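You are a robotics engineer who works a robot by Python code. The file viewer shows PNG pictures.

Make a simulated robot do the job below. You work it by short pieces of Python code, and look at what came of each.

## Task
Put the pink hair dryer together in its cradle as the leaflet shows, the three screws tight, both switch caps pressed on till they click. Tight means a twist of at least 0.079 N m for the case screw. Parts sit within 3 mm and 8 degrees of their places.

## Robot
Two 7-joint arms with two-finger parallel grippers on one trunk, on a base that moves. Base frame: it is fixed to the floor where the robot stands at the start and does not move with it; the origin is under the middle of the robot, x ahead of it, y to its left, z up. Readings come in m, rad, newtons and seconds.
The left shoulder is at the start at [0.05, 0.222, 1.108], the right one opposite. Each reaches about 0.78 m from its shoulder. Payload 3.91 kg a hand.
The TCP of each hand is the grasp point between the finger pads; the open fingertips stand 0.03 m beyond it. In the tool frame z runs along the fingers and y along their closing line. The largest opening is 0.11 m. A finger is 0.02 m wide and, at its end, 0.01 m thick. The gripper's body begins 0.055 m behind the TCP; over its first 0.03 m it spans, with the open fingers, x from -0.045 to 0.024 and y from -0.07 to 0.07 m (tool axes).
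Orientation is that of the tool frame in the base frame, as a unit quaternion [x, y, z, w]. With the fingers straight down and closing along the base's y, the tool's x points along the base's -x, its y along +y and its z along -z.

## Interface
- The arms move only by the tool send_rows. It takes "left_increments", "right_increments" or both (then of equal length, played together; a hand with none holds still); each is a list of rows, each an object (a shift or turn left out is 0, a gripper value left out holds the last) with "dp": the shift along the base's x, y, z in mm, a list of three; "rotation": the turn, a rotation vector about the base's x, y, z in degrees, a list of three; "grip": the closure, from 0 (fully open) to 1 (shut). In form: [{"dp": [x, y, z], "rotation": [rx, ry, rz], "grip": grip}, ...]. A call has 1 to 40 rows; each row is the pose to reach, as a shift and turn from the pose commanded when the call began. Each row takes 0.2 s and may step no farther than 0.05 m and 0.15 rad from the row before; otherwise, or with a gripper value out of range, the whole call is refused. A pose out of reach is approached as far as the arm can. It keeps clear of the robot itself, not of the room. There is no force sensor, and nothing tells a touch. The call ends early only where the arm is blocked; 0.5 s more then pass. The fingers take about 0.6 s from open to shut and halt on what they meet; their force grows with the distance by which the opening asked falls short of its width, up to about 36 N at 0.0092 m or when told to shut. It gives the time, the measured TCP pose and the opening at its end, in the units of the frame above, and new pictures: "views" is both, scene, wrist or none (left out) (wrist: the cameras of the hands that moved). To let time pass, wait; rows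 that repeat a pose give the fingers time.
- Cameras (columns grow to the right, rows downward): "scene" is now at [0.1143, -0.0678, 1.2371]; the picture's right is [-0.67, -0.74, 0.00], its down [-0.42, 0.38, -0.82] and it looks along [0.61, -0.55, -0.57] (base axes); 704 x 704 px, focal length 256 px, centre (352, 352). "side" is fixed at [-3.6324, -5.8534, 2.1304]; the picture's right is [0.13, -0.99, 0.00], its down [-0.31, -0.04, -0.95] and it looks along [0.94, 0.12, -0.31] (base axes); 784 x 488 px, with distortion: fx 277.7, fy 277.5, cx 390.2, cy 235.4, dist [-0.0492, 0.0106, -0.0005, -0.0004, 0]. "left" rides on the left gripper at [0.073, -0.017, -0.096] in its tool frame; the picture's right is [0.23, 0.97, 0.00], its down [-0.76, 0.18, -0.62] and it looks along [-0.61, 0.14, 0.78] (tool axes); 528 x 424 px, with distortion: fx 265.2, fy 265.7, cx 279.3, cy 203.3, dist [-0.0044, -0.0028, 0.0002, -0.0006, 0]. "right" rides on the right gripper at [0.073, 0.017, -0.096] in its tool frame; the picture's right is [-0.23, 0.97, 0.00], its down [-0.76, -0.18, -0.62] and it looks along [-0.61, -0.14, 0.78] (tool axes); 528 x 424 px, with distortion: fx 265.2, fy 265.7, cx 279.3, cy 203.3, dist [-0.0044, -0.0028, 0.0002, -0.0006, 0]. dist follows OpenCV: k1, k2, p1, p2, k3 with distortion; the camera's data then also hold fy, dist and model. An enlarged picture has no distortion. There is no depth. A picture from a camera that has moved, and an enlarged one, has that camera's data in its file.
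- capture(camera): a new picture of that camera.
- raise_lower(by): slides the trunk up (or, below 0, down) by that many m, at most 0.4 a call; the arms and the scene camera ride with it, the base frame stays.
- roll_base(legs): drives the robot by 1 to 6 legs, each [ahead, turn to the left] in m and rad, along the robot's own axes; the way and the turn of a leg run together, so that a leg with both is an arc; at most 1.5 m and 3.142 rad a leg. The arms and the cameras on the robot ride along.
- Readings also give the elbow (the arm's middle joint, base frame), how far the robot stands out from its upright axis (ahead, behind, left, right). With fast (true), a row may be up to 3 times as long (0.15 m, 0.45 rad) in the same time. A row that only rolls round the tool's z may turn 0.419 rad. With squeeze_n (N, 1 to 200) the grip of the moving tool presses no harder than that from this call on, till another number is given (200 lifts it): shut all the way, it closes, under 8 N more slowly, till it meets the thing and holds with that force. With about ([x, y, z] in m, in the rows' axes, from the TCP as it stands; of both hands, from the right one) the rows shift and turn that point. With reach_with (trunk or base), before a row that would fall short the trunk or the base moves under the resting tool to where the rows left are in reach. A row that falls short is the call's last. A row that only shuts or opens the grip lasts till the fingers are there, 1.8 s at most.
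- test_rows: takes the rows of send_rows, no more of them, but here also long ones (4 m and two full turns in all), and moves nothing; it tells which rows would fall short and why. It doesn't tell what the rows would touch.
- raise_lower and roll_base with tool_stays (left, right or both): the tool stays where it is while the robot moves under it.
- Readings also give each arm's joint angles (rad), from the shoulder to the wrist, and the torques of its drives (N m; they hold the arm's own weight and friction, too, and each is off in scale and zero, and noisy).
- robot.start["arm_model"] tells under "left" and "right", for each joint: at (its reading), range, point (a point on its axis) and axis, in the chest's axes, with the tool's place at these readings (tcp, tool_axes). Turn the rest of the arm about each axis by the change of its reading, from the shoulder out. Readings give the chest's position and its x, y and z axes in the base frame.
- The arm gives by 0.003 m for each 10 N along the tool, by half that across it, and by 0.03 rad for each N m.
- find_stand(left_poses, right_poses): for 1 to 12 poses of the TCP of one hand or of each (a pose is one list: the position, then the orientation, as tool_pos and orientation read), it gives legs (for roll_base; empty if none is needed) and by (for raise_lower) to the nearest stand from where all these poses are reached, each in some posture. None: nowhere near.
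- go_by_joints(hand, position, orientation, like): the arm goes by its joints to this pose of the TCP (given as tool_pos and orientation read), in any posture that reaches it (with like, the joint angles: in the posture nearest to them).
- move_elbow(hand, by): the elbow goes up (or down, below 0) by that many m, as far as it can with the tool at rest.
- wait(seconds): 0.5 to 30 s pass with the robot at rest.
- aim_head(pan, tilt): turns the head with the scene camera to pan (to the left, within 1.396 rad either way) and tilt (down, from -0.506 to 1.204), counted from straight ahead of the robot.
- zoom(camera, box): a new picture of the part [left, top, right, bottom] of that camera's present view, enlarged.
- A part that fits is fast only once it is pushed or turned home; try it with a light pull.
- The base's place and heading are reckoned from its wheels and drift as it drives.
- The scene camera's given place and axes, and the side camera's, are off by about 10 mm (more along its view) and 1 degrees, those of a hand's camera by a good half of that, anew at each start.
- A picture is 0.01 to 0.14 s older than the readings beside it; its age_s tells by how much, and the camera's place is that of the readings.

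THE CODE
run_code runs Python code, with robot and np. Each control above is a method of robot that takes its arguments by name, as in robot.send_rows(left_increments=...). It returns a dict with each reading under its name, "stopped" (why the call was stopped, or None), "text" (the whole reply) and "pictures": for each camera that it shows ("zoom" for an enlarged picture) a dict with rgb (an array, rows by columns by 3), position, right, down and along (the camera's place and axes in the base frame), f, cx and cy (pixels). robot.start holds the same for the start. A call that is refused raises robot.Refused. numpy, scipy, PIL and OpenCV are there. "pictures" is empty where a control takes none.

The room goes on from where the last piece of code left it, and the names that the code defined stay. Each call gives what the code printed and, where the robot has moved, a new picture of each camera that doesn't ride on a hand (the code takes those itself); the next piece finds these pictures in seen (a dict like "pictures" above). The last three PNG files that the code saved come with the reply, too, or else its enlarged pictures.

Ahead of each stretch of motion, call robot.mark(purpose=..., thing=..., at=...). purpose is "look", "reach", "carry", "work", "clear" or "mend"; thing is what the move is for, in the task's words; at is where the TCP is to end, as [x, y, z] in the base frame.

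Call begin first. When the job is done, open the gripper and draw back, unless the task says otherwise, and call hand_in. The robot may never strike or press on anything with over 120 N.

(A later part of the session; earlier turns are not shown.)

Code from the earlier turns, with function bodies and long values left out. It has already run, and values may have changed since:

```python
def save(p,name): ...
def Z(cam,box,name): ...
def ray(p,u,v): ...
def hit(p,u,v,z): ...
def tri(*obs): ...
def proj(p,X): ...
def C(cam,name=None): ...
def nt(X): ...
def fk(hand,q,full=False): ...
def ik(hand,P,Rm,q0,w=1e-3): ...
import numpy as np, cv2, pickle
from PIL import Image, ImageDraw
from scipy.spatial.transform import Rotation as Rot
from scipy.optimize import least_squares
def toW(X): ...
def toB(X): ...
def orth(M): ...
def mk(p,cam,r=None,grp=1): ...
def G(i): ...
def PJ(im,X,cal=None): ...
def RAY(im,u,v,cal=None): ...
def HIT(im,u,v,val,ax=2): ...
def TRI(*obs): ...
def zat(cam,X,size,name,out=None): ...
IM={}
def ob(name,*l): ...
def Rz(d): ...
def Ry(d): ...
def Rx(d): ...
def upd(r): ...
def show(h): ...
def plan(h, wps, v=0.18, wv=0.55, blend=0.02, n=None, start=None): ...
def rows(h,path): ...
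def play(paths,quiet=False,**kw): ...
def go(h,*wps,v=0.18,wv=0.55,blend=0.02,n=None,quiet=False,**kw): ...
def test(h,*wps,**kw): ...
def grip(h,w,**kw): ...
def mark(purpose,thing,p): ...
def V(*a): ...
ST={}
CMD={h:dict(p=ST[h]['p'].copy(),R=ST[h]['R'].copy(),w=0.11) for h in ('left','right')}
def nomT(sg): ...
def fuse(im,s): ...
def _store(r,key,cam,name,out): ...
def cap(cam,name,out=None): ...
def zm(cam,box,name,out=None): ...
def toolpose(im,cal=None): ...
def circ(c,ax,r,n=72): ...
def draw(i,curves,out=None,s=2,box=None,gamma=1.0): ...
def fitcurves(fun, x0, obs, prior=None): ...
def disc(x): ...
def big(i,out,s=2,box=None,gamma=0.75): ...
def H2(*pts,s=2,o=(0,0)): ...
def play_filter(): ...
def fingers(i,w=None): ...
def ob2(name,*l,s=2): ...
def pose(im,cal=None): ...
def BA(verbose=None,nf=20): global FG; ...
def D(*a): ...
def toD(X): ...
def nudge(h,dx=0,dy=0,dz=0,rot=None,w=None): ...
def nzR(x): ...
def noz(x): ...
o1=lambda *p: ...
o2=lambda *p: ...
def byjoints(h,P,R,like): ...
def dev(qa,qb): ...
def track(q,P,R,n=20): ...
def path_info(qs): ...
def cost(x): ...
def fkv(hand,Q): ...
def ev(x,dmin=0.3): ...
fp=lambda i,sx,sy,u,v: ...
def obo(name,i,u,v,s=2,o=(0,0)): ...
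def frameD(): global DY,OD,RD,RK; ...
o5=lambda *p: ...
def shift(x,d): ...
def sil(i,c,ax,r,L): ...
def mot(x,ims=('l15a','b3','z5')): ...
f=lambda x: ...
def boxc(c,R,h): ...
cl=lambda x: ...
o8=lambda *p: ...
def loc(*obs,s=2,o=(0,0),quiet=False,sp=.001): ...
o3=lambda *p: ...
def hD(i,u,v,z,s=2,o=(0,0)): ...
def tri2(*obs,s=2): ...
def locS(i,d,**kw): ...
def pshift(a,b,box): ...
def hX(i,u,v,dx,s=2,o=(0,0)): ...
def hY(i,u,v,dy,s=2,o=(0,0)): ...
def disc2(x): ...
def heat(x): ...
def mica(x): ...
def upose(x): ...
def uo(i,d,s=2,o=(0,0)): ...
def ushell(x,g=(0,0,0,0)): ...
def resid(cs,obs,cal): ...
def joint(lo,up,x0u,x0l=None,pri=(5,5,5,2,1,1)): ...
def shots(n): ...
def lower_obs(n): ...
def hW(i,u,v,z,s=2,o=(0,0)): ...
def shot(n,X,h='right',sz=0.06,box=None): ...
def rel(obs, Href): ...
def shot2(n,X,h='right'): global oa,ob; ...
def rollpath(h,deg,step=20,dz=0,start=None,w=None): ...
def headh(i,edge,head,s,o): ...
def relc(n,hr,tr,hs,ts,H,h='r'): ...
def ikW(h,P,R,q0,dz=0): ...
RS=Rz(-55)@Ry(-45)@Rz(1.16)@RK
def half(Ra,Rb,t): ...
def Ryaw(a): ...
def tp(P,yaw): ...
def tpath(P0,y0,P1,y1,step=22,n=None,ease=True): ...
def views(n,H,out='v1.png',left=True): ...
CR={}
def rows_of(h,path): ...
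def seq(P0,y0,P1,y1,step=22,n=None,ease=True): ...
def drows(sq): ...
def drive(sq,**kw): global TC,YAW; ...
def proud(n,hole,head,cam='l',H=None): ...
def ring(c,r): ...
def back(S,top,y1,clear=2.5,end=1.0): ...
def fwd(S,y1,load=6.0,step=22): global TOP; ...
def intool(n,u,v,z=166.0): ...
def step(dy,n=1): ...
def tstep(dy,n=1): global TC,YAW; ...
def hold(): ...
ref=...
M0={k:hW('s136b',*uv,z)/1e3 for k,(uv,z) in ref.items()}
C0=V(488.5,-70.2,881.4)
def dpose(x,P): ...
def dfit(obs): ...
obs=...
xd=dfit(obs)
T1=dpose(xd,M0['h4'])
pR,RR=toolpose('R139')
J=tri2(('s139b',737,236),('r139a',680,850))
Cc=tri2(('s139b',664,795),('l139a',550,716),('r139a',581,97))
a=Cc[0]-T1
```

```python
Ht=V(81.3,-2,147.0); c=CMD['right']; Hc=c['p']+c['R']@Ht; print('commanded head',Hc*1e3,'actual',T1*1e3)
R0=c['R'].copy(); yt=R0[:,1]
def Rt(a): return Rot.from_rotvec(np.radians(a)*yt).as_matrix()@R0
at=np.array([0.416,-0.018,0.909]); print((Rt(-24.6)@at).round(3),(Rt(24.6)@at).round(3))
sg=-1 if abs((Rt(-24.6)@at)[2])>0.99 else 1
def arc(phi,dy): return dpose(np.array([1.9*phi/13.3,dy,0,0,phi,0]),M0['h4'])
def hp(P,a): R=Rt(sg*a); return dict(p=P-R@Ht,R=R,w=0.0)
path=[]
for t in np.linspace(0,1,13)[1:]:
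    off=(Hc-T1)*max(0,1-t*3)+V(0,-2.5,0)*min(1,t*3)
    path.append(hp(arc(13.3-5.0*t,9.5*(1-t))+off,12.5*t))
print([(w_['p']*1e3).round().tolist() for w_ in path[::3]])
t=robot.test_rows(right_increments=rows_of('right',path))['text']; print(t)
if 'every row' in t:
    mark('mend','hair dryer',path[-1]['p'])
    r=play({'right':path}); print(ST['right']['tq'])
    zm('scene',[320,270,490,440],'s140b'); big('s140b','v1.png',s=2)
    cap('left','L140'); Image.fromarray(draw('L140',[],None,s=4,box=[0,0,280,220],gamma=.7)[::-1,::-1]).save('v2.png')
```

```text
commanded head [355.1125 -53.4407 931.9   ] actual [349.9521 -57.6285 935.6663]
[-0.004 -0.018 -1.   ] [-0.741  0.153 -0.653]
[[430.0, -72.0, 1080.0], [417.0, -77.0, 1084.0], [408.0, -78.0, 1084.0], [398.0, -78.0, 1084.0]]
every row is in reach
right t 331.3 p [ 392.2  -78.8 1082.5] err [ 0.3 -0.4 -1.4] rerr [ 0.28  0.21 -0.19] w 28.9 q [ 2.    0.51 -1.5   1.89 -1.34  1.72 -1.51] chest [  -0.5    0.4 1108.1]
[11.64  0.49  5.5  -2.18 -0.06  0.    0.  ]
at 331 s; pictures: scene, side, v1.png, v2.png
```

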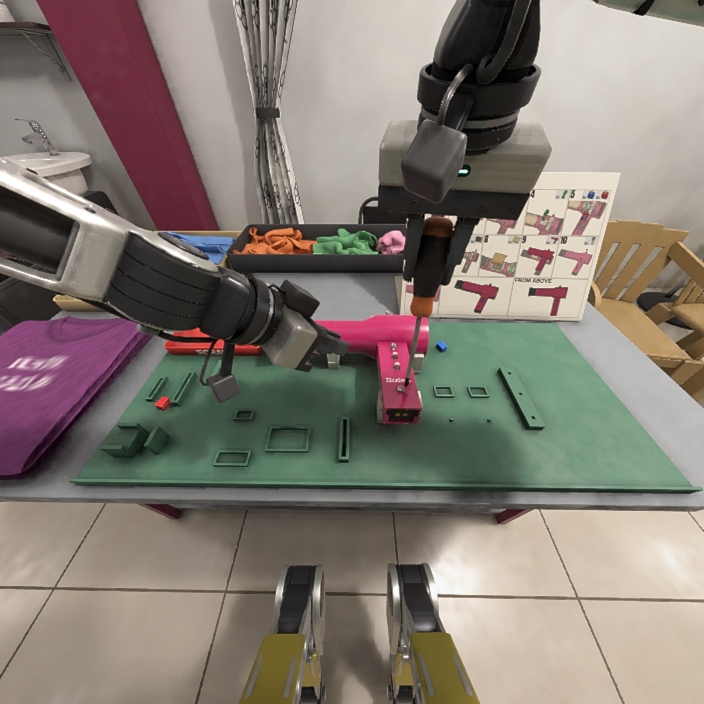

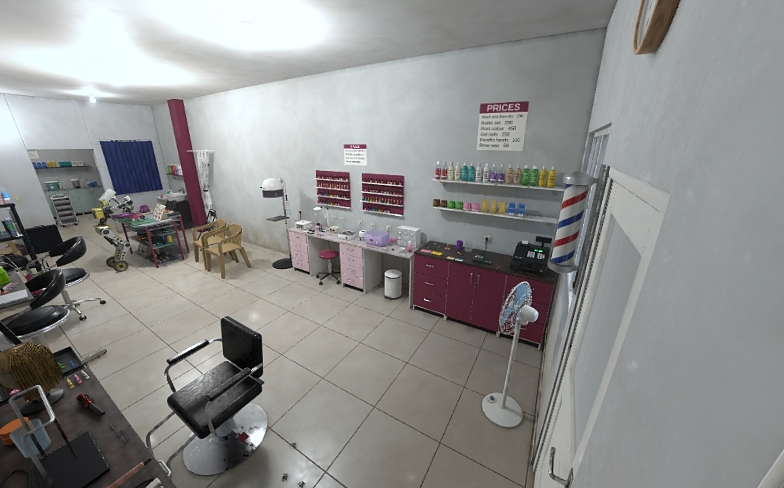

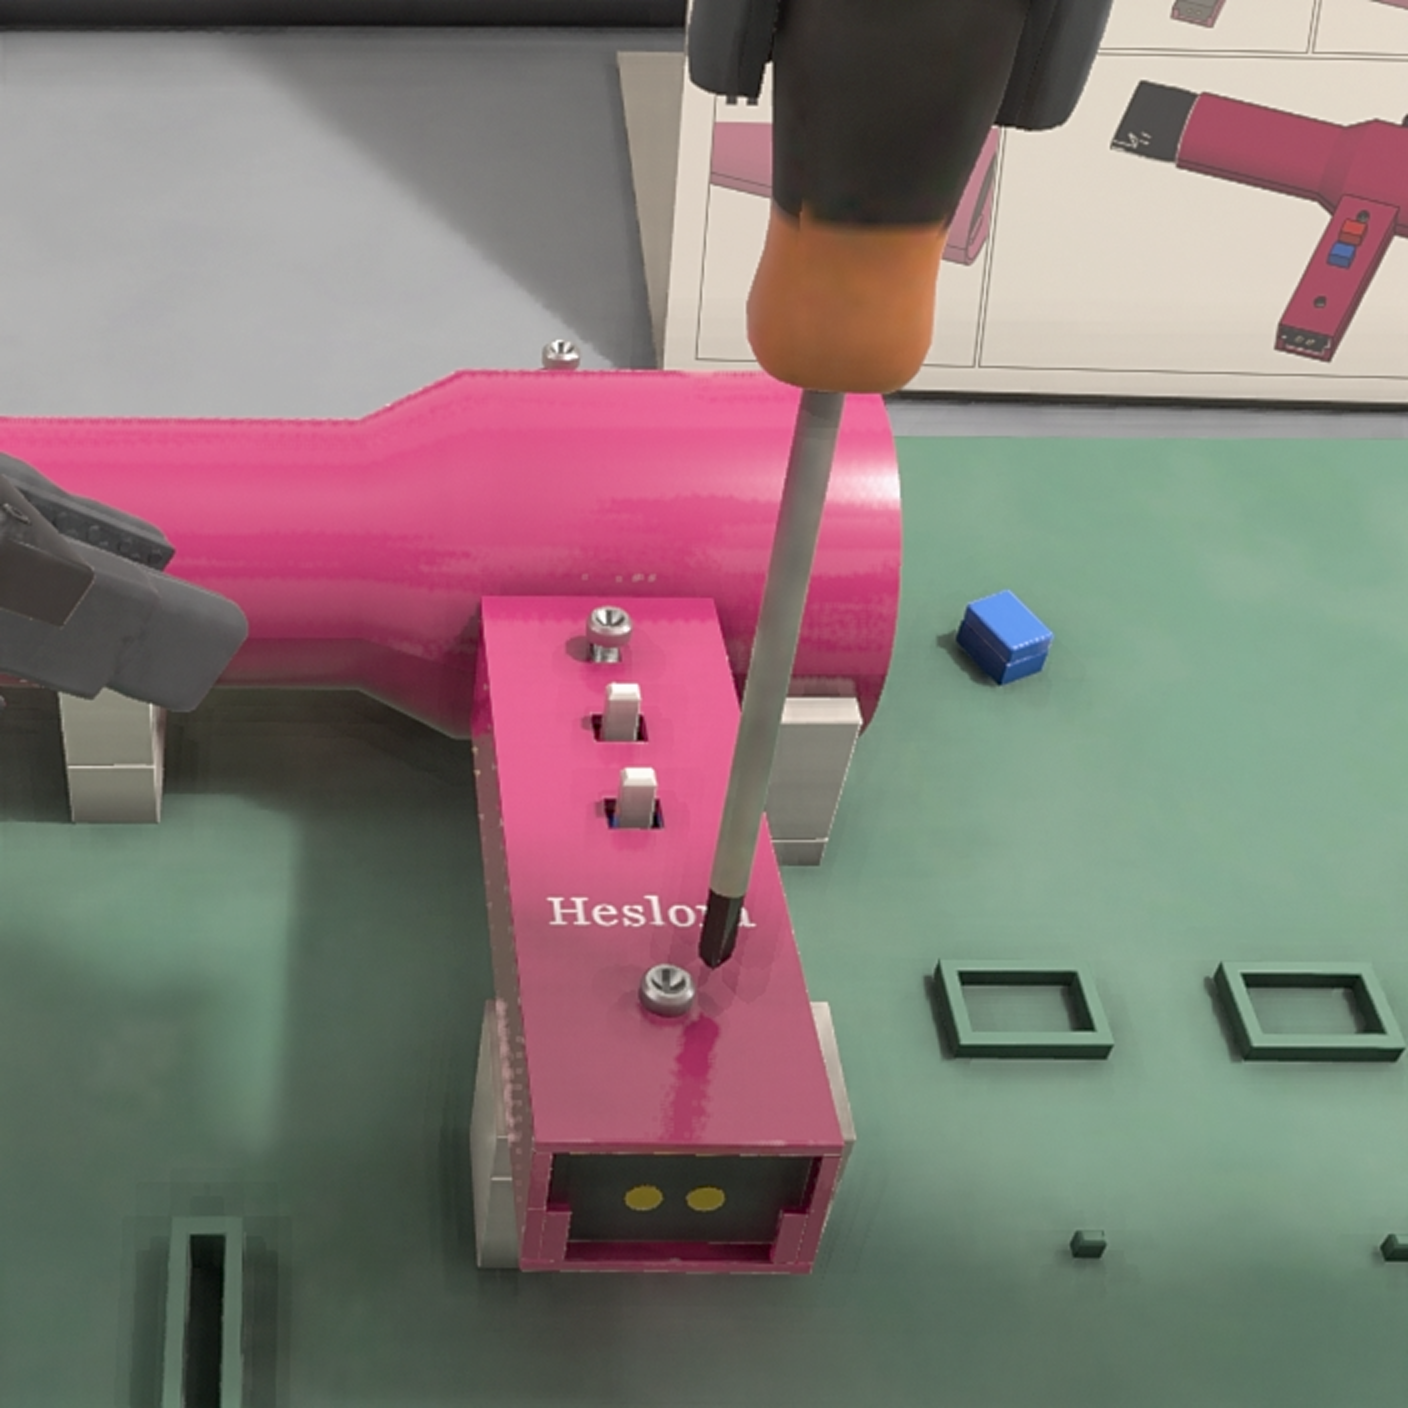

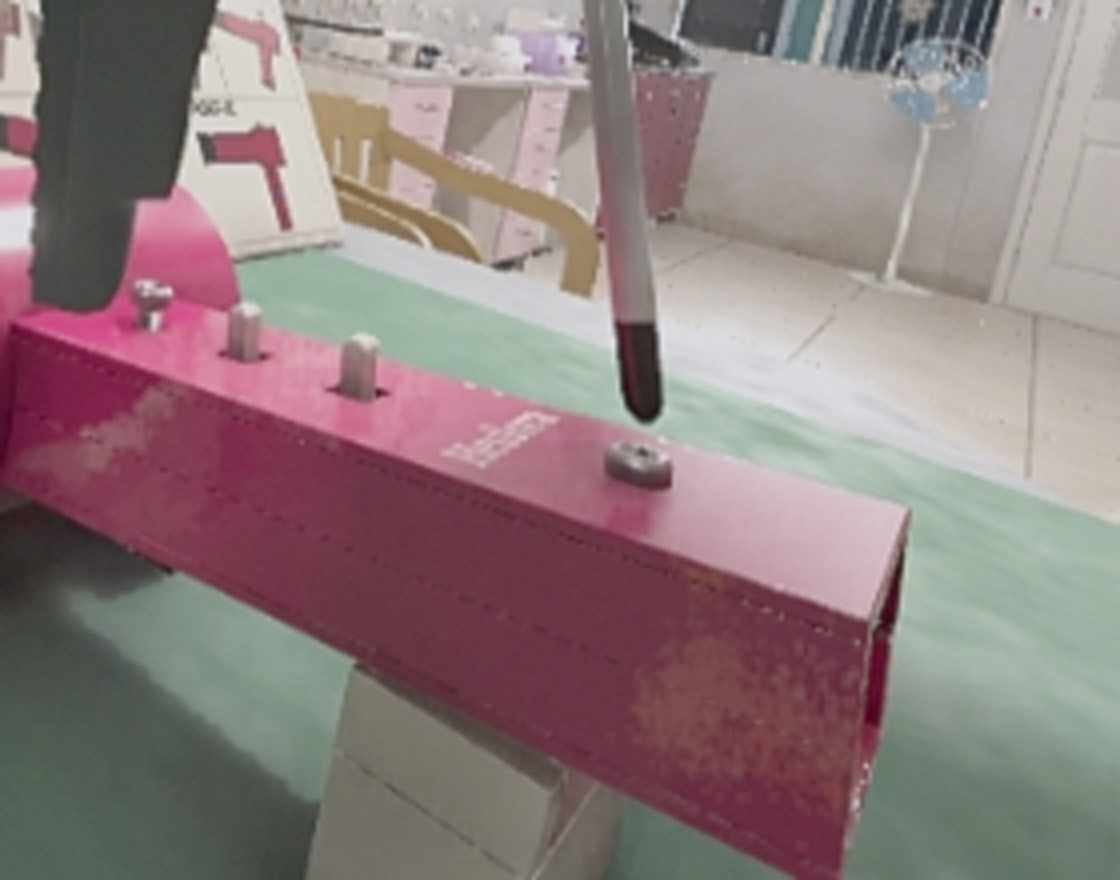

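```python
obs=[('s140b',k,uv,2,(0,0)) for k,uv in dict(h4=(668,981),h1=(610,617),el=(534,1139),er=(843,1143),rl=(483,597),elb=(520,1270),erb=(812,1274),ear=(562,348),sr=(624,689),sb=(639,773)).items()]
xd=dfit(obs)
for k in ('h4','el','rl'): print(k,(dpose(xd,M0[k])*1e3).round(1))
print('left side at x=410',(dpose(xd,V(410,-44.8,885))*1e3).round(1))
print('rest walls',hW('s139b',492,1137,881).round(1),hW('s140b',853,1138,881).round(1),hW('s136b',449,1150,881).round(1),hW('s136b',503,1150,881).round(1))
zat('left',V(352,-42,881),0.07,'l140a'); Image.fromarray(draw('l140a',[],None,s=2,gamma=.6)[::-1,::-1]).save('v1.png')
cap('right','R140'); big('R140','v2.png',s=2)
zat('left',V(488,150,881),0.15,'l140b'); Image.fromarray(draw('l140b',[],None,s=2,gamma=.6)[::-1,::-1]).save('v3.png')
```

```text
res [ 0.1  2.4 -0.3 -0.5 -0.5 -0.1  0.8  0.5 -0.5  0.3 -0.2 -1.3  0.4 -0.6  0.5  0.7 -0.1 -0.8 -0.3 -0.8]
shift [-3.5  5.9  2. ] rot [-0.03  7.16 -0.48]
h4 [339.6 -59.9 921.9]
el [311.4 -35.2 921.3]
rl [450.8 -39.6 903.8]
left side at x=410 [407.8 -38.2 896.7]
rest walls [336.7 -34.1 881. ] [336.  -97.4 881. ] [336.8 -34.6 881. ] [336.8 -41.6 881. ]
at 331 s; pictures: v1.png, v2.png, v3.png
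```

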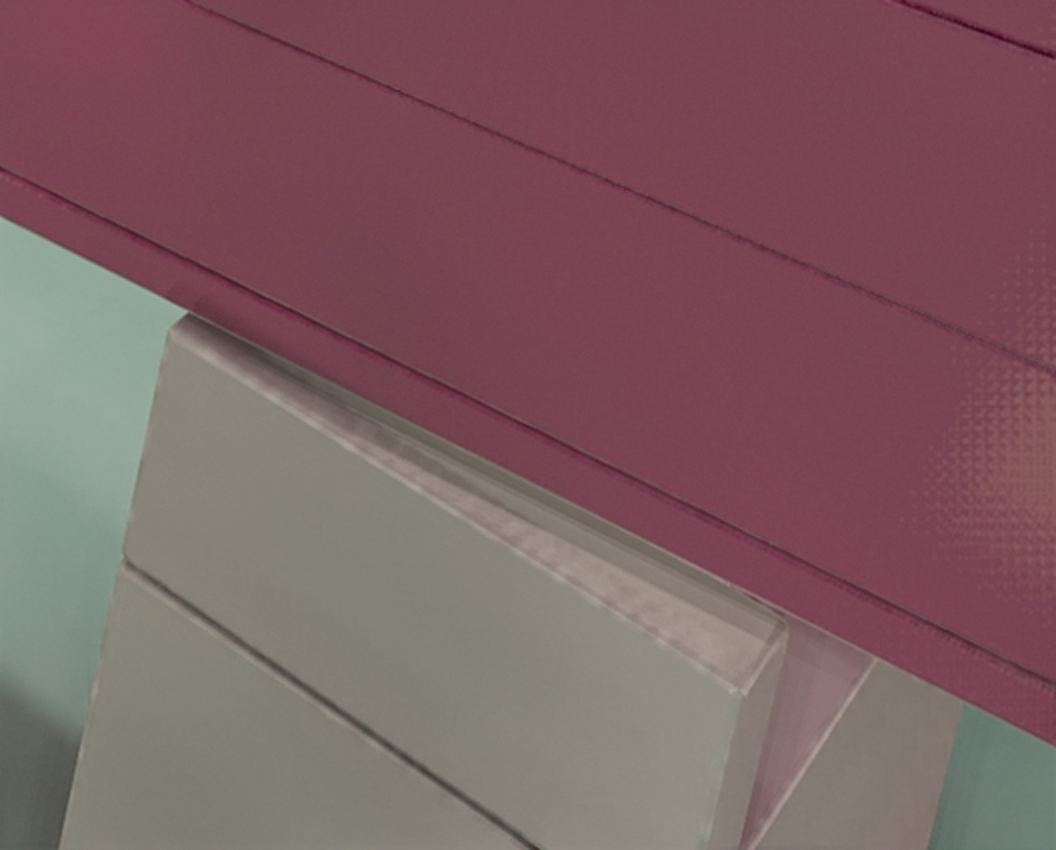

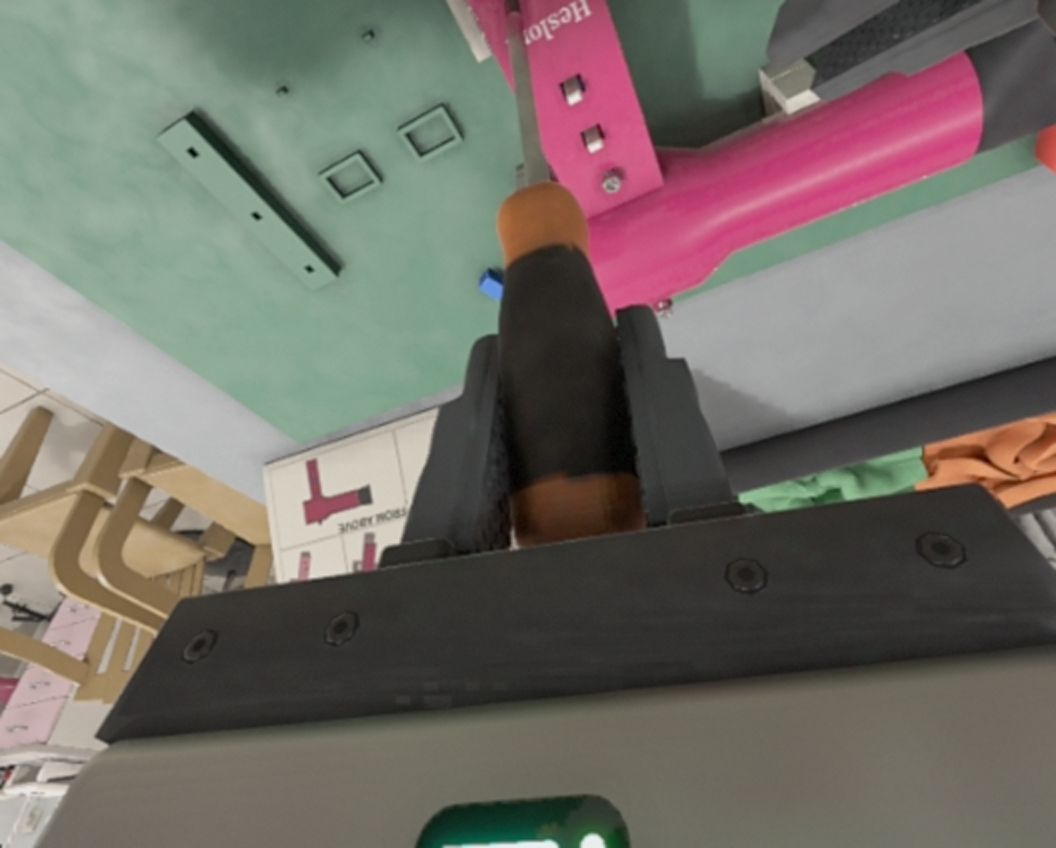

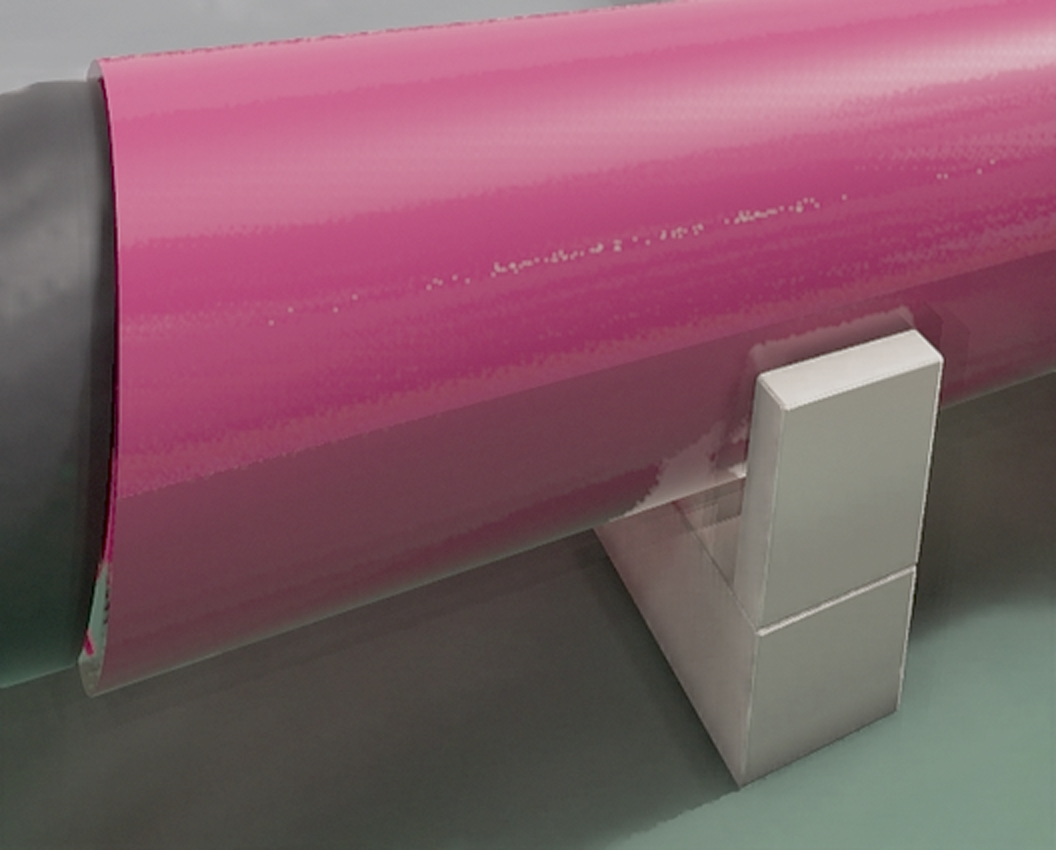

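```python
Hc=CMD['right']['p']+CMD['right']['R']@Ht
Hv=V(339.5,-67,932)
pr=[hp(Hc+V(0,0,5),12.5),hp(Hc+V(0,0,9.5),13)]+[hp(Hc+V(0,0,9.5)+(Hv-Hc-V(0,0,9.5))*t,13+11.6*t) for t in np.linspace(0,1,8)[1:]]
pl=plan('left',[(V(400,8,925),RS,0.0),(V(404,-7,909),RS,0.0)],n=len(pr))
print(robot.test_rows(right_increments=rows_of('right',pr),left_increments=rows_of('left',pl))['text'])
mark('mend','hair dryer',V(404,-17,909))
r=play({'right':pr,'left':pl})
zm('scene',[320,290,460,430],'s141b'); big('s141b','v1.png',s=2)
cap('right','R141'); big('R141','v2.png',s=2)
cap('left','L141'); Image.fromarray(draw('L141',[],None,s=2,gamma=.7)[::-1,::-1]).save('v3.png')
```

```text
every row is in reach
right t 333.4 p [ 352.   -67.9 1099.6] err [-0.3  0.1  0.1] rerr [0.01 0.09 0.1 ] w 28.9 q [ 2.12  0.47 -1.49  2.1  -1.39  1.72 -1.3 ] chest [   0.1    1.3 1109.2]
left t 333.4 p [404.7  -6.5 910. ] err [0.7 0.5 1. ] rerr [-0.06 -0.04  0.13] w 0.0 q [ 1.9   0.51 -2.17  2.17 -2.45  0.56 -1.87] chest [   0.1    1.3 1109.2]
at 333 s; pictures: scene, side, v1.png, v2.png, v3.png
```

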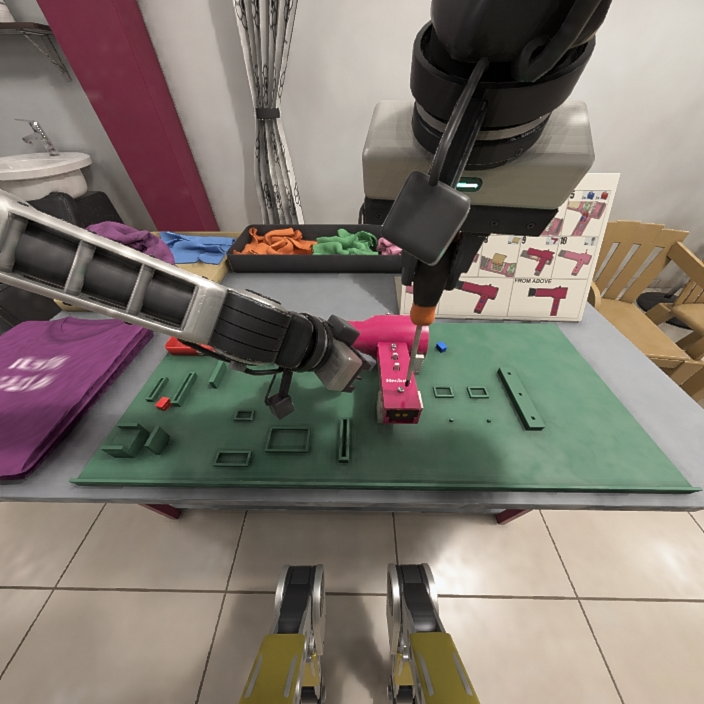

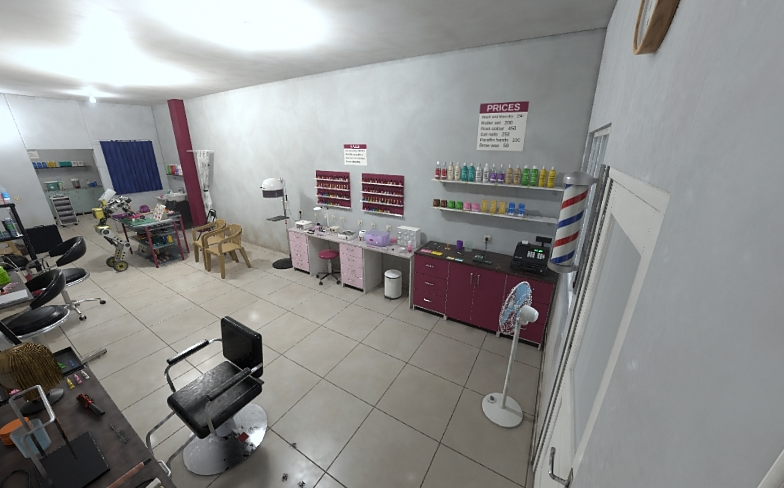

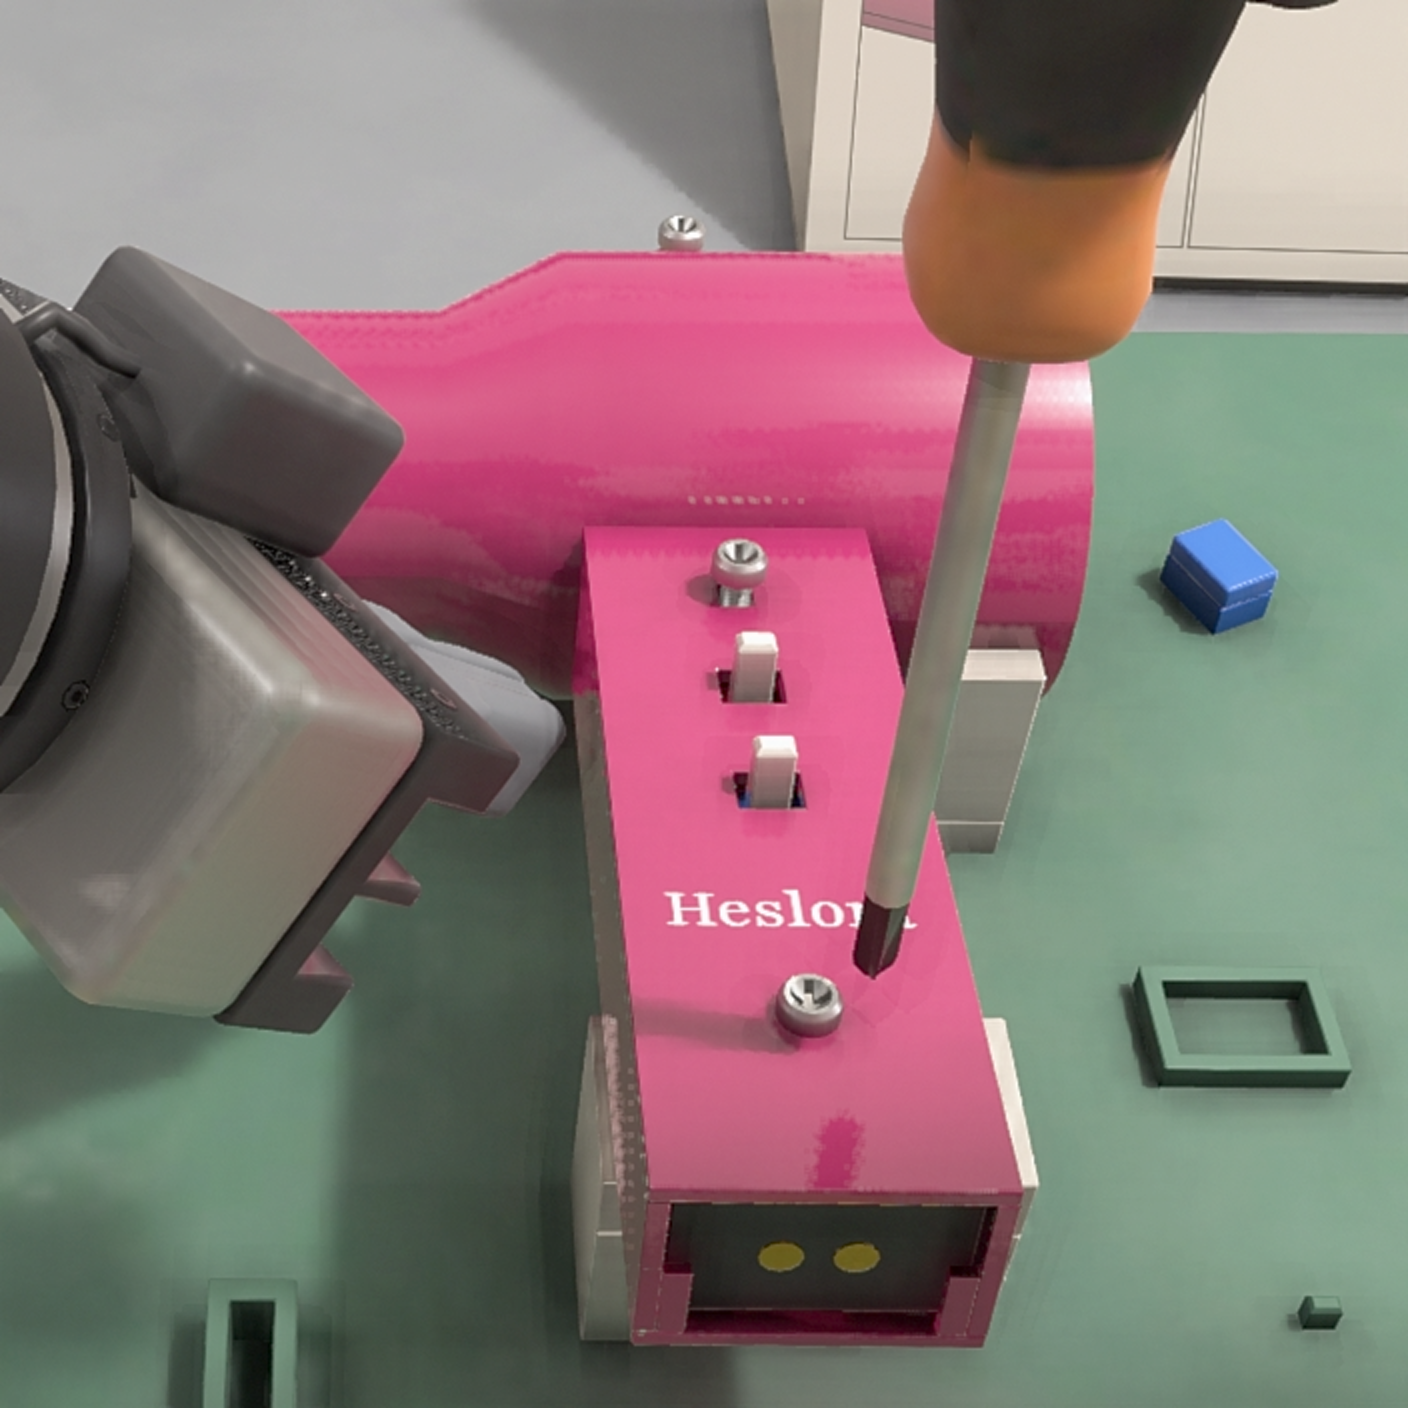

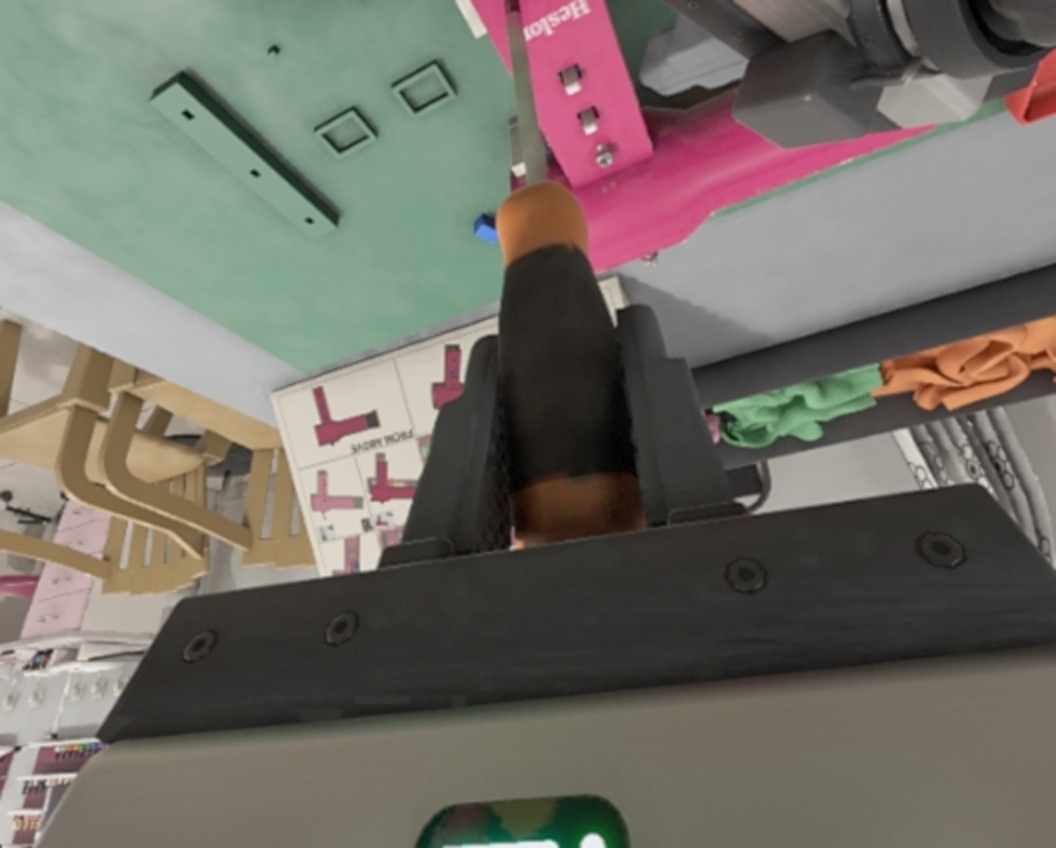

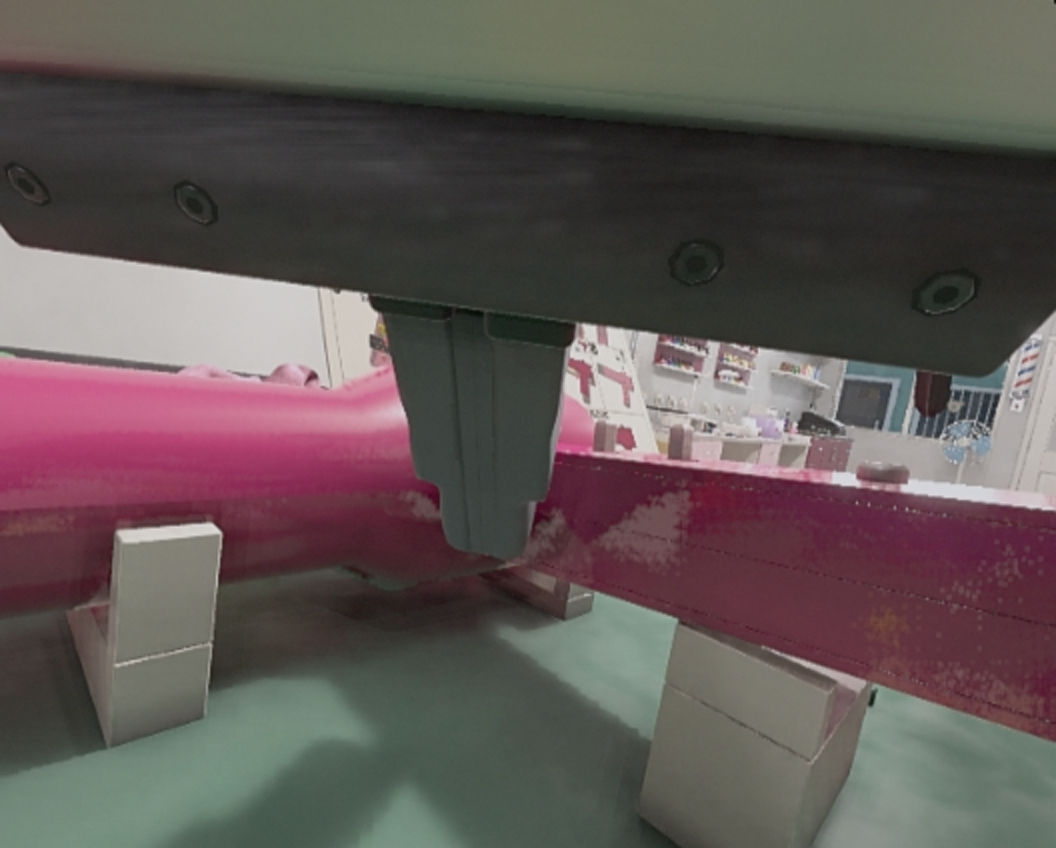

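```python
r=go('left',CMD['left']['p']+V(0,-10.5,0),v=0.008)
zm('scene',[320,290,460,430],'s142b'); big('s142b','v1.png',s=2)
cap('left','L142'); Image.fromarray(draw('L142',[],None,s=2,gamma=.7)[::-1,::-1]).save('v2.png')
```

```text
left t 335.4 p [405.1 -17.5 909.7] err [1.1 0.  0.7] rerr [-0.    0.01 -0.04] w 0.0 q [ 1.88  0.48 -2.15  2.15 -2.45  0.57 -1.86] chest [   0.1    1.5 1109.2]
at 335 s; pictures: scene, side, v1.png, v2.png
```

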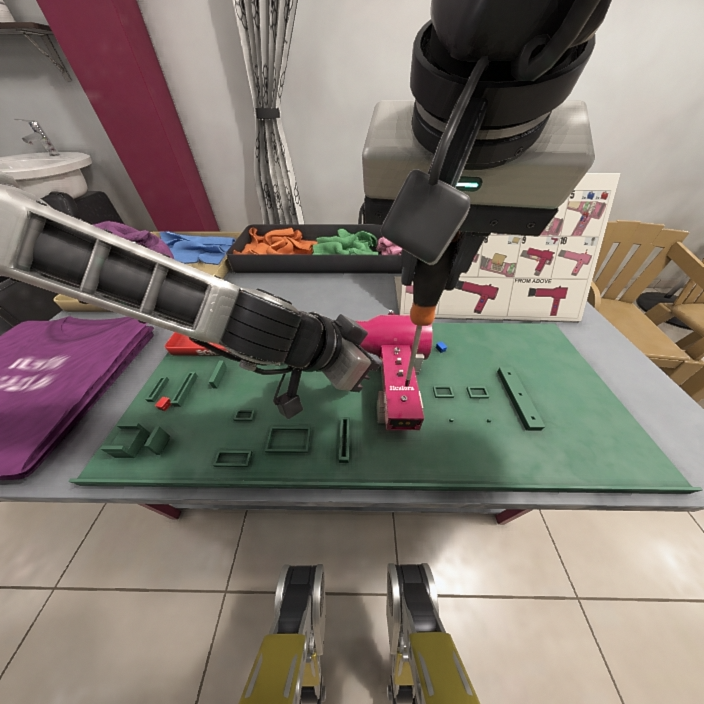

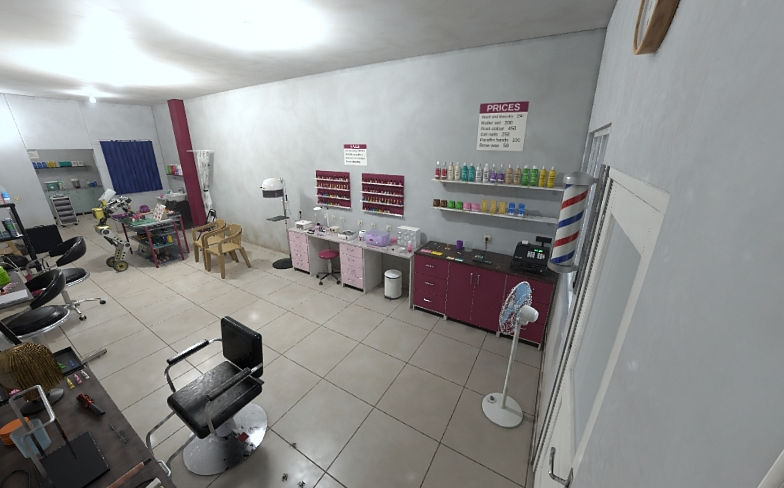

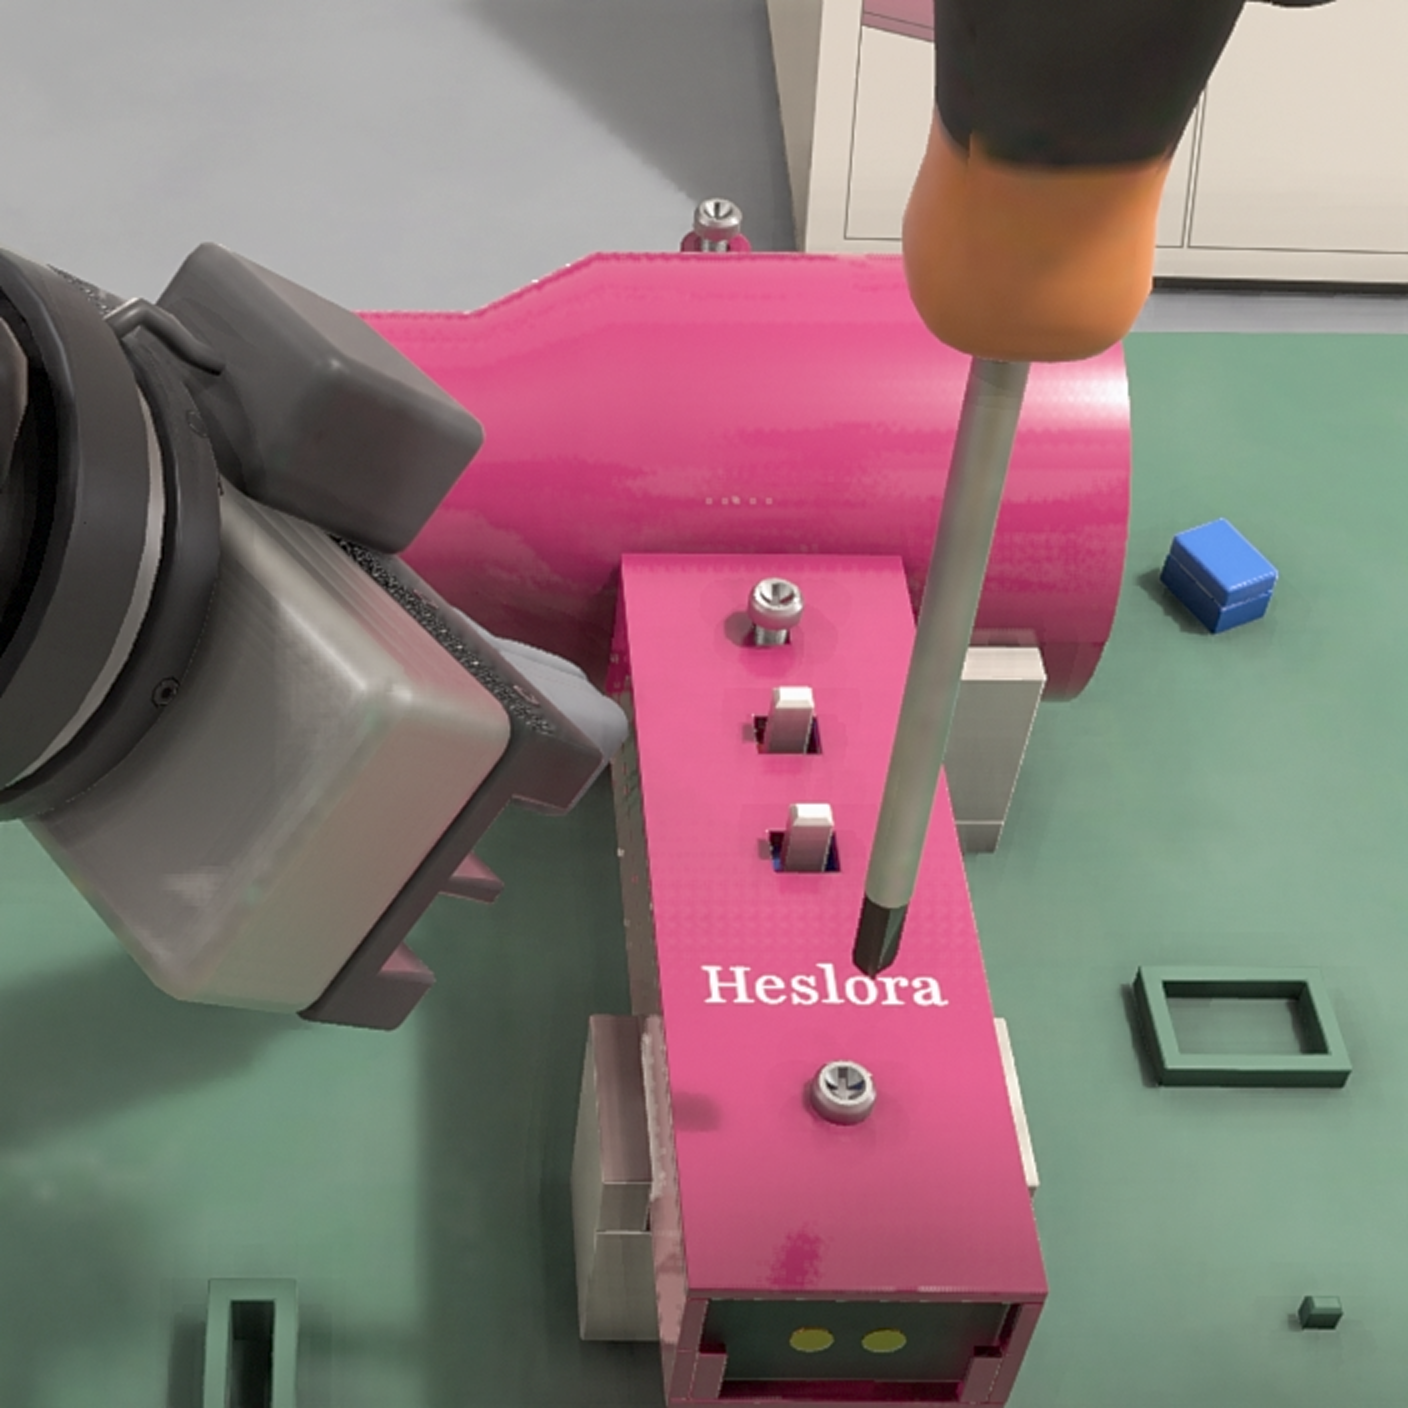

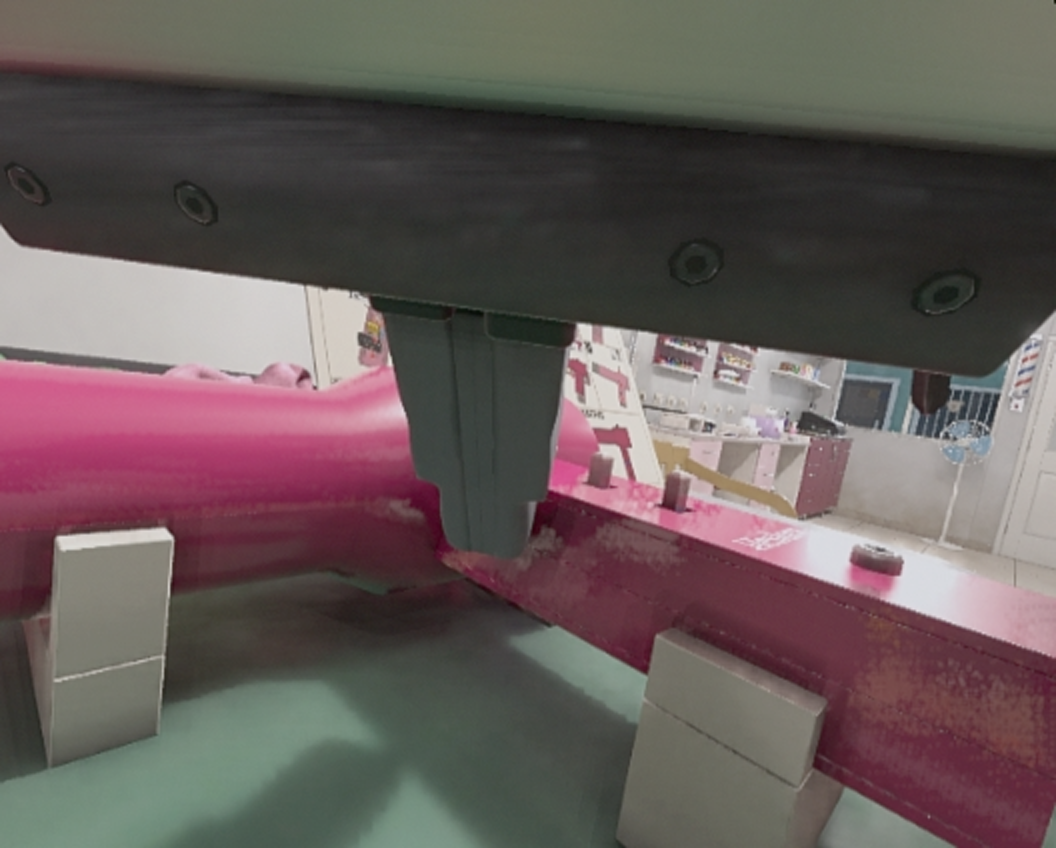

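```python
obs=[('s142b',k,uv,2,(0,0)) for k,uv in dict(h4=(844,1082),h1=(777,592),el=(689,1286),er=(1048,1291),rl=(622,554),ear=(718,210),sr=(793,693),sb=(812,811)).items()]
xd=dfit(obs); H4=hW('s142b',844,1082,901.5); print(H4)
Hc=CMD['right']['p']+CMD['right']['R']@Ht
pr=[hp(Hc+(H4/1e3+V(0,0,7)-Hc)*t,24.6) for t in (0.15,0.4,0.65,0.88,1)]
pl=plan('left',[CMD['left']['p']+V(-2,8,3)],n=5)
mark('mend','screwdriver',hp(H4/1e3,24.6)['p'])
r=play({'right':pr,'left':pl})
def views2(n,H,out='v1.png',lsz=0.06):
    X=H/1e3; T=[]
    for cam,key,sz,hw,s in [('left','l',lsz,(135,165),2),('scene','s',0.1,(45,55),6)]:
        zat(cam,X,sz,key+n); u,v=PJ(key+n,np.atleast_2d(X))[0]; u=np.clip(u,hw[0],IM[key+n]['rgb'].shape[1]-hw[0]); v=np.clip(v,hw[1],IM[key+n]['rgb'].shape[0]-hw[1]); b=[int(u)-hw[0],int(v)-hw[1],int(u)+hw[0],int(v)+hw[1]]
        CR[key+n]=(s,(b[0],b[1])); T.append(draw(key+n,[],None,s=s,box=b,gamma=0.65))
    Image.fromarray(np.hstack(T)).save(out)
views2('143',H4)
zat('right',H4/1e3+V(0,0,10),0.05,'r143'); big('r143','v2.png',s=2,gamma=.6)
```

```text
res [ 0.7  3.4 -0.4 -0.2 -0.2 -0.9 -0.1 -0.9  0.  -0.   0.2  0.3  0.3 -0.3 -0.4 -1.3]
shift [-0.6 -0.7 -0.5] rot [-0.16  0.21 -0.19]
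[340.0701 -67.2785 901.5   ]
right t 336.6 p [ 353.5  -68.3 1078.1] err [ 0.6 -0.1  2.1] rerr [0.   0.22 0.12] w 28.9 q [ 2.08  0.47 -1.52  2.14 -1.44  1.7  -1.26] chest [   0.2    1.3 1109.2]
left t 336.6 p [402.3  -8.8 911.2] err [ 0.3  0.7 -0.8] rerr [-0.15  0.05  0.  ] w 0.0 q [ 1.9   0.5  -2.16  2.17 -2.44  0.56 -1.87] chest [   0.2    1.3 1109.2]
at 337 s; pictures: scene, side, v1.png, v2.png
```

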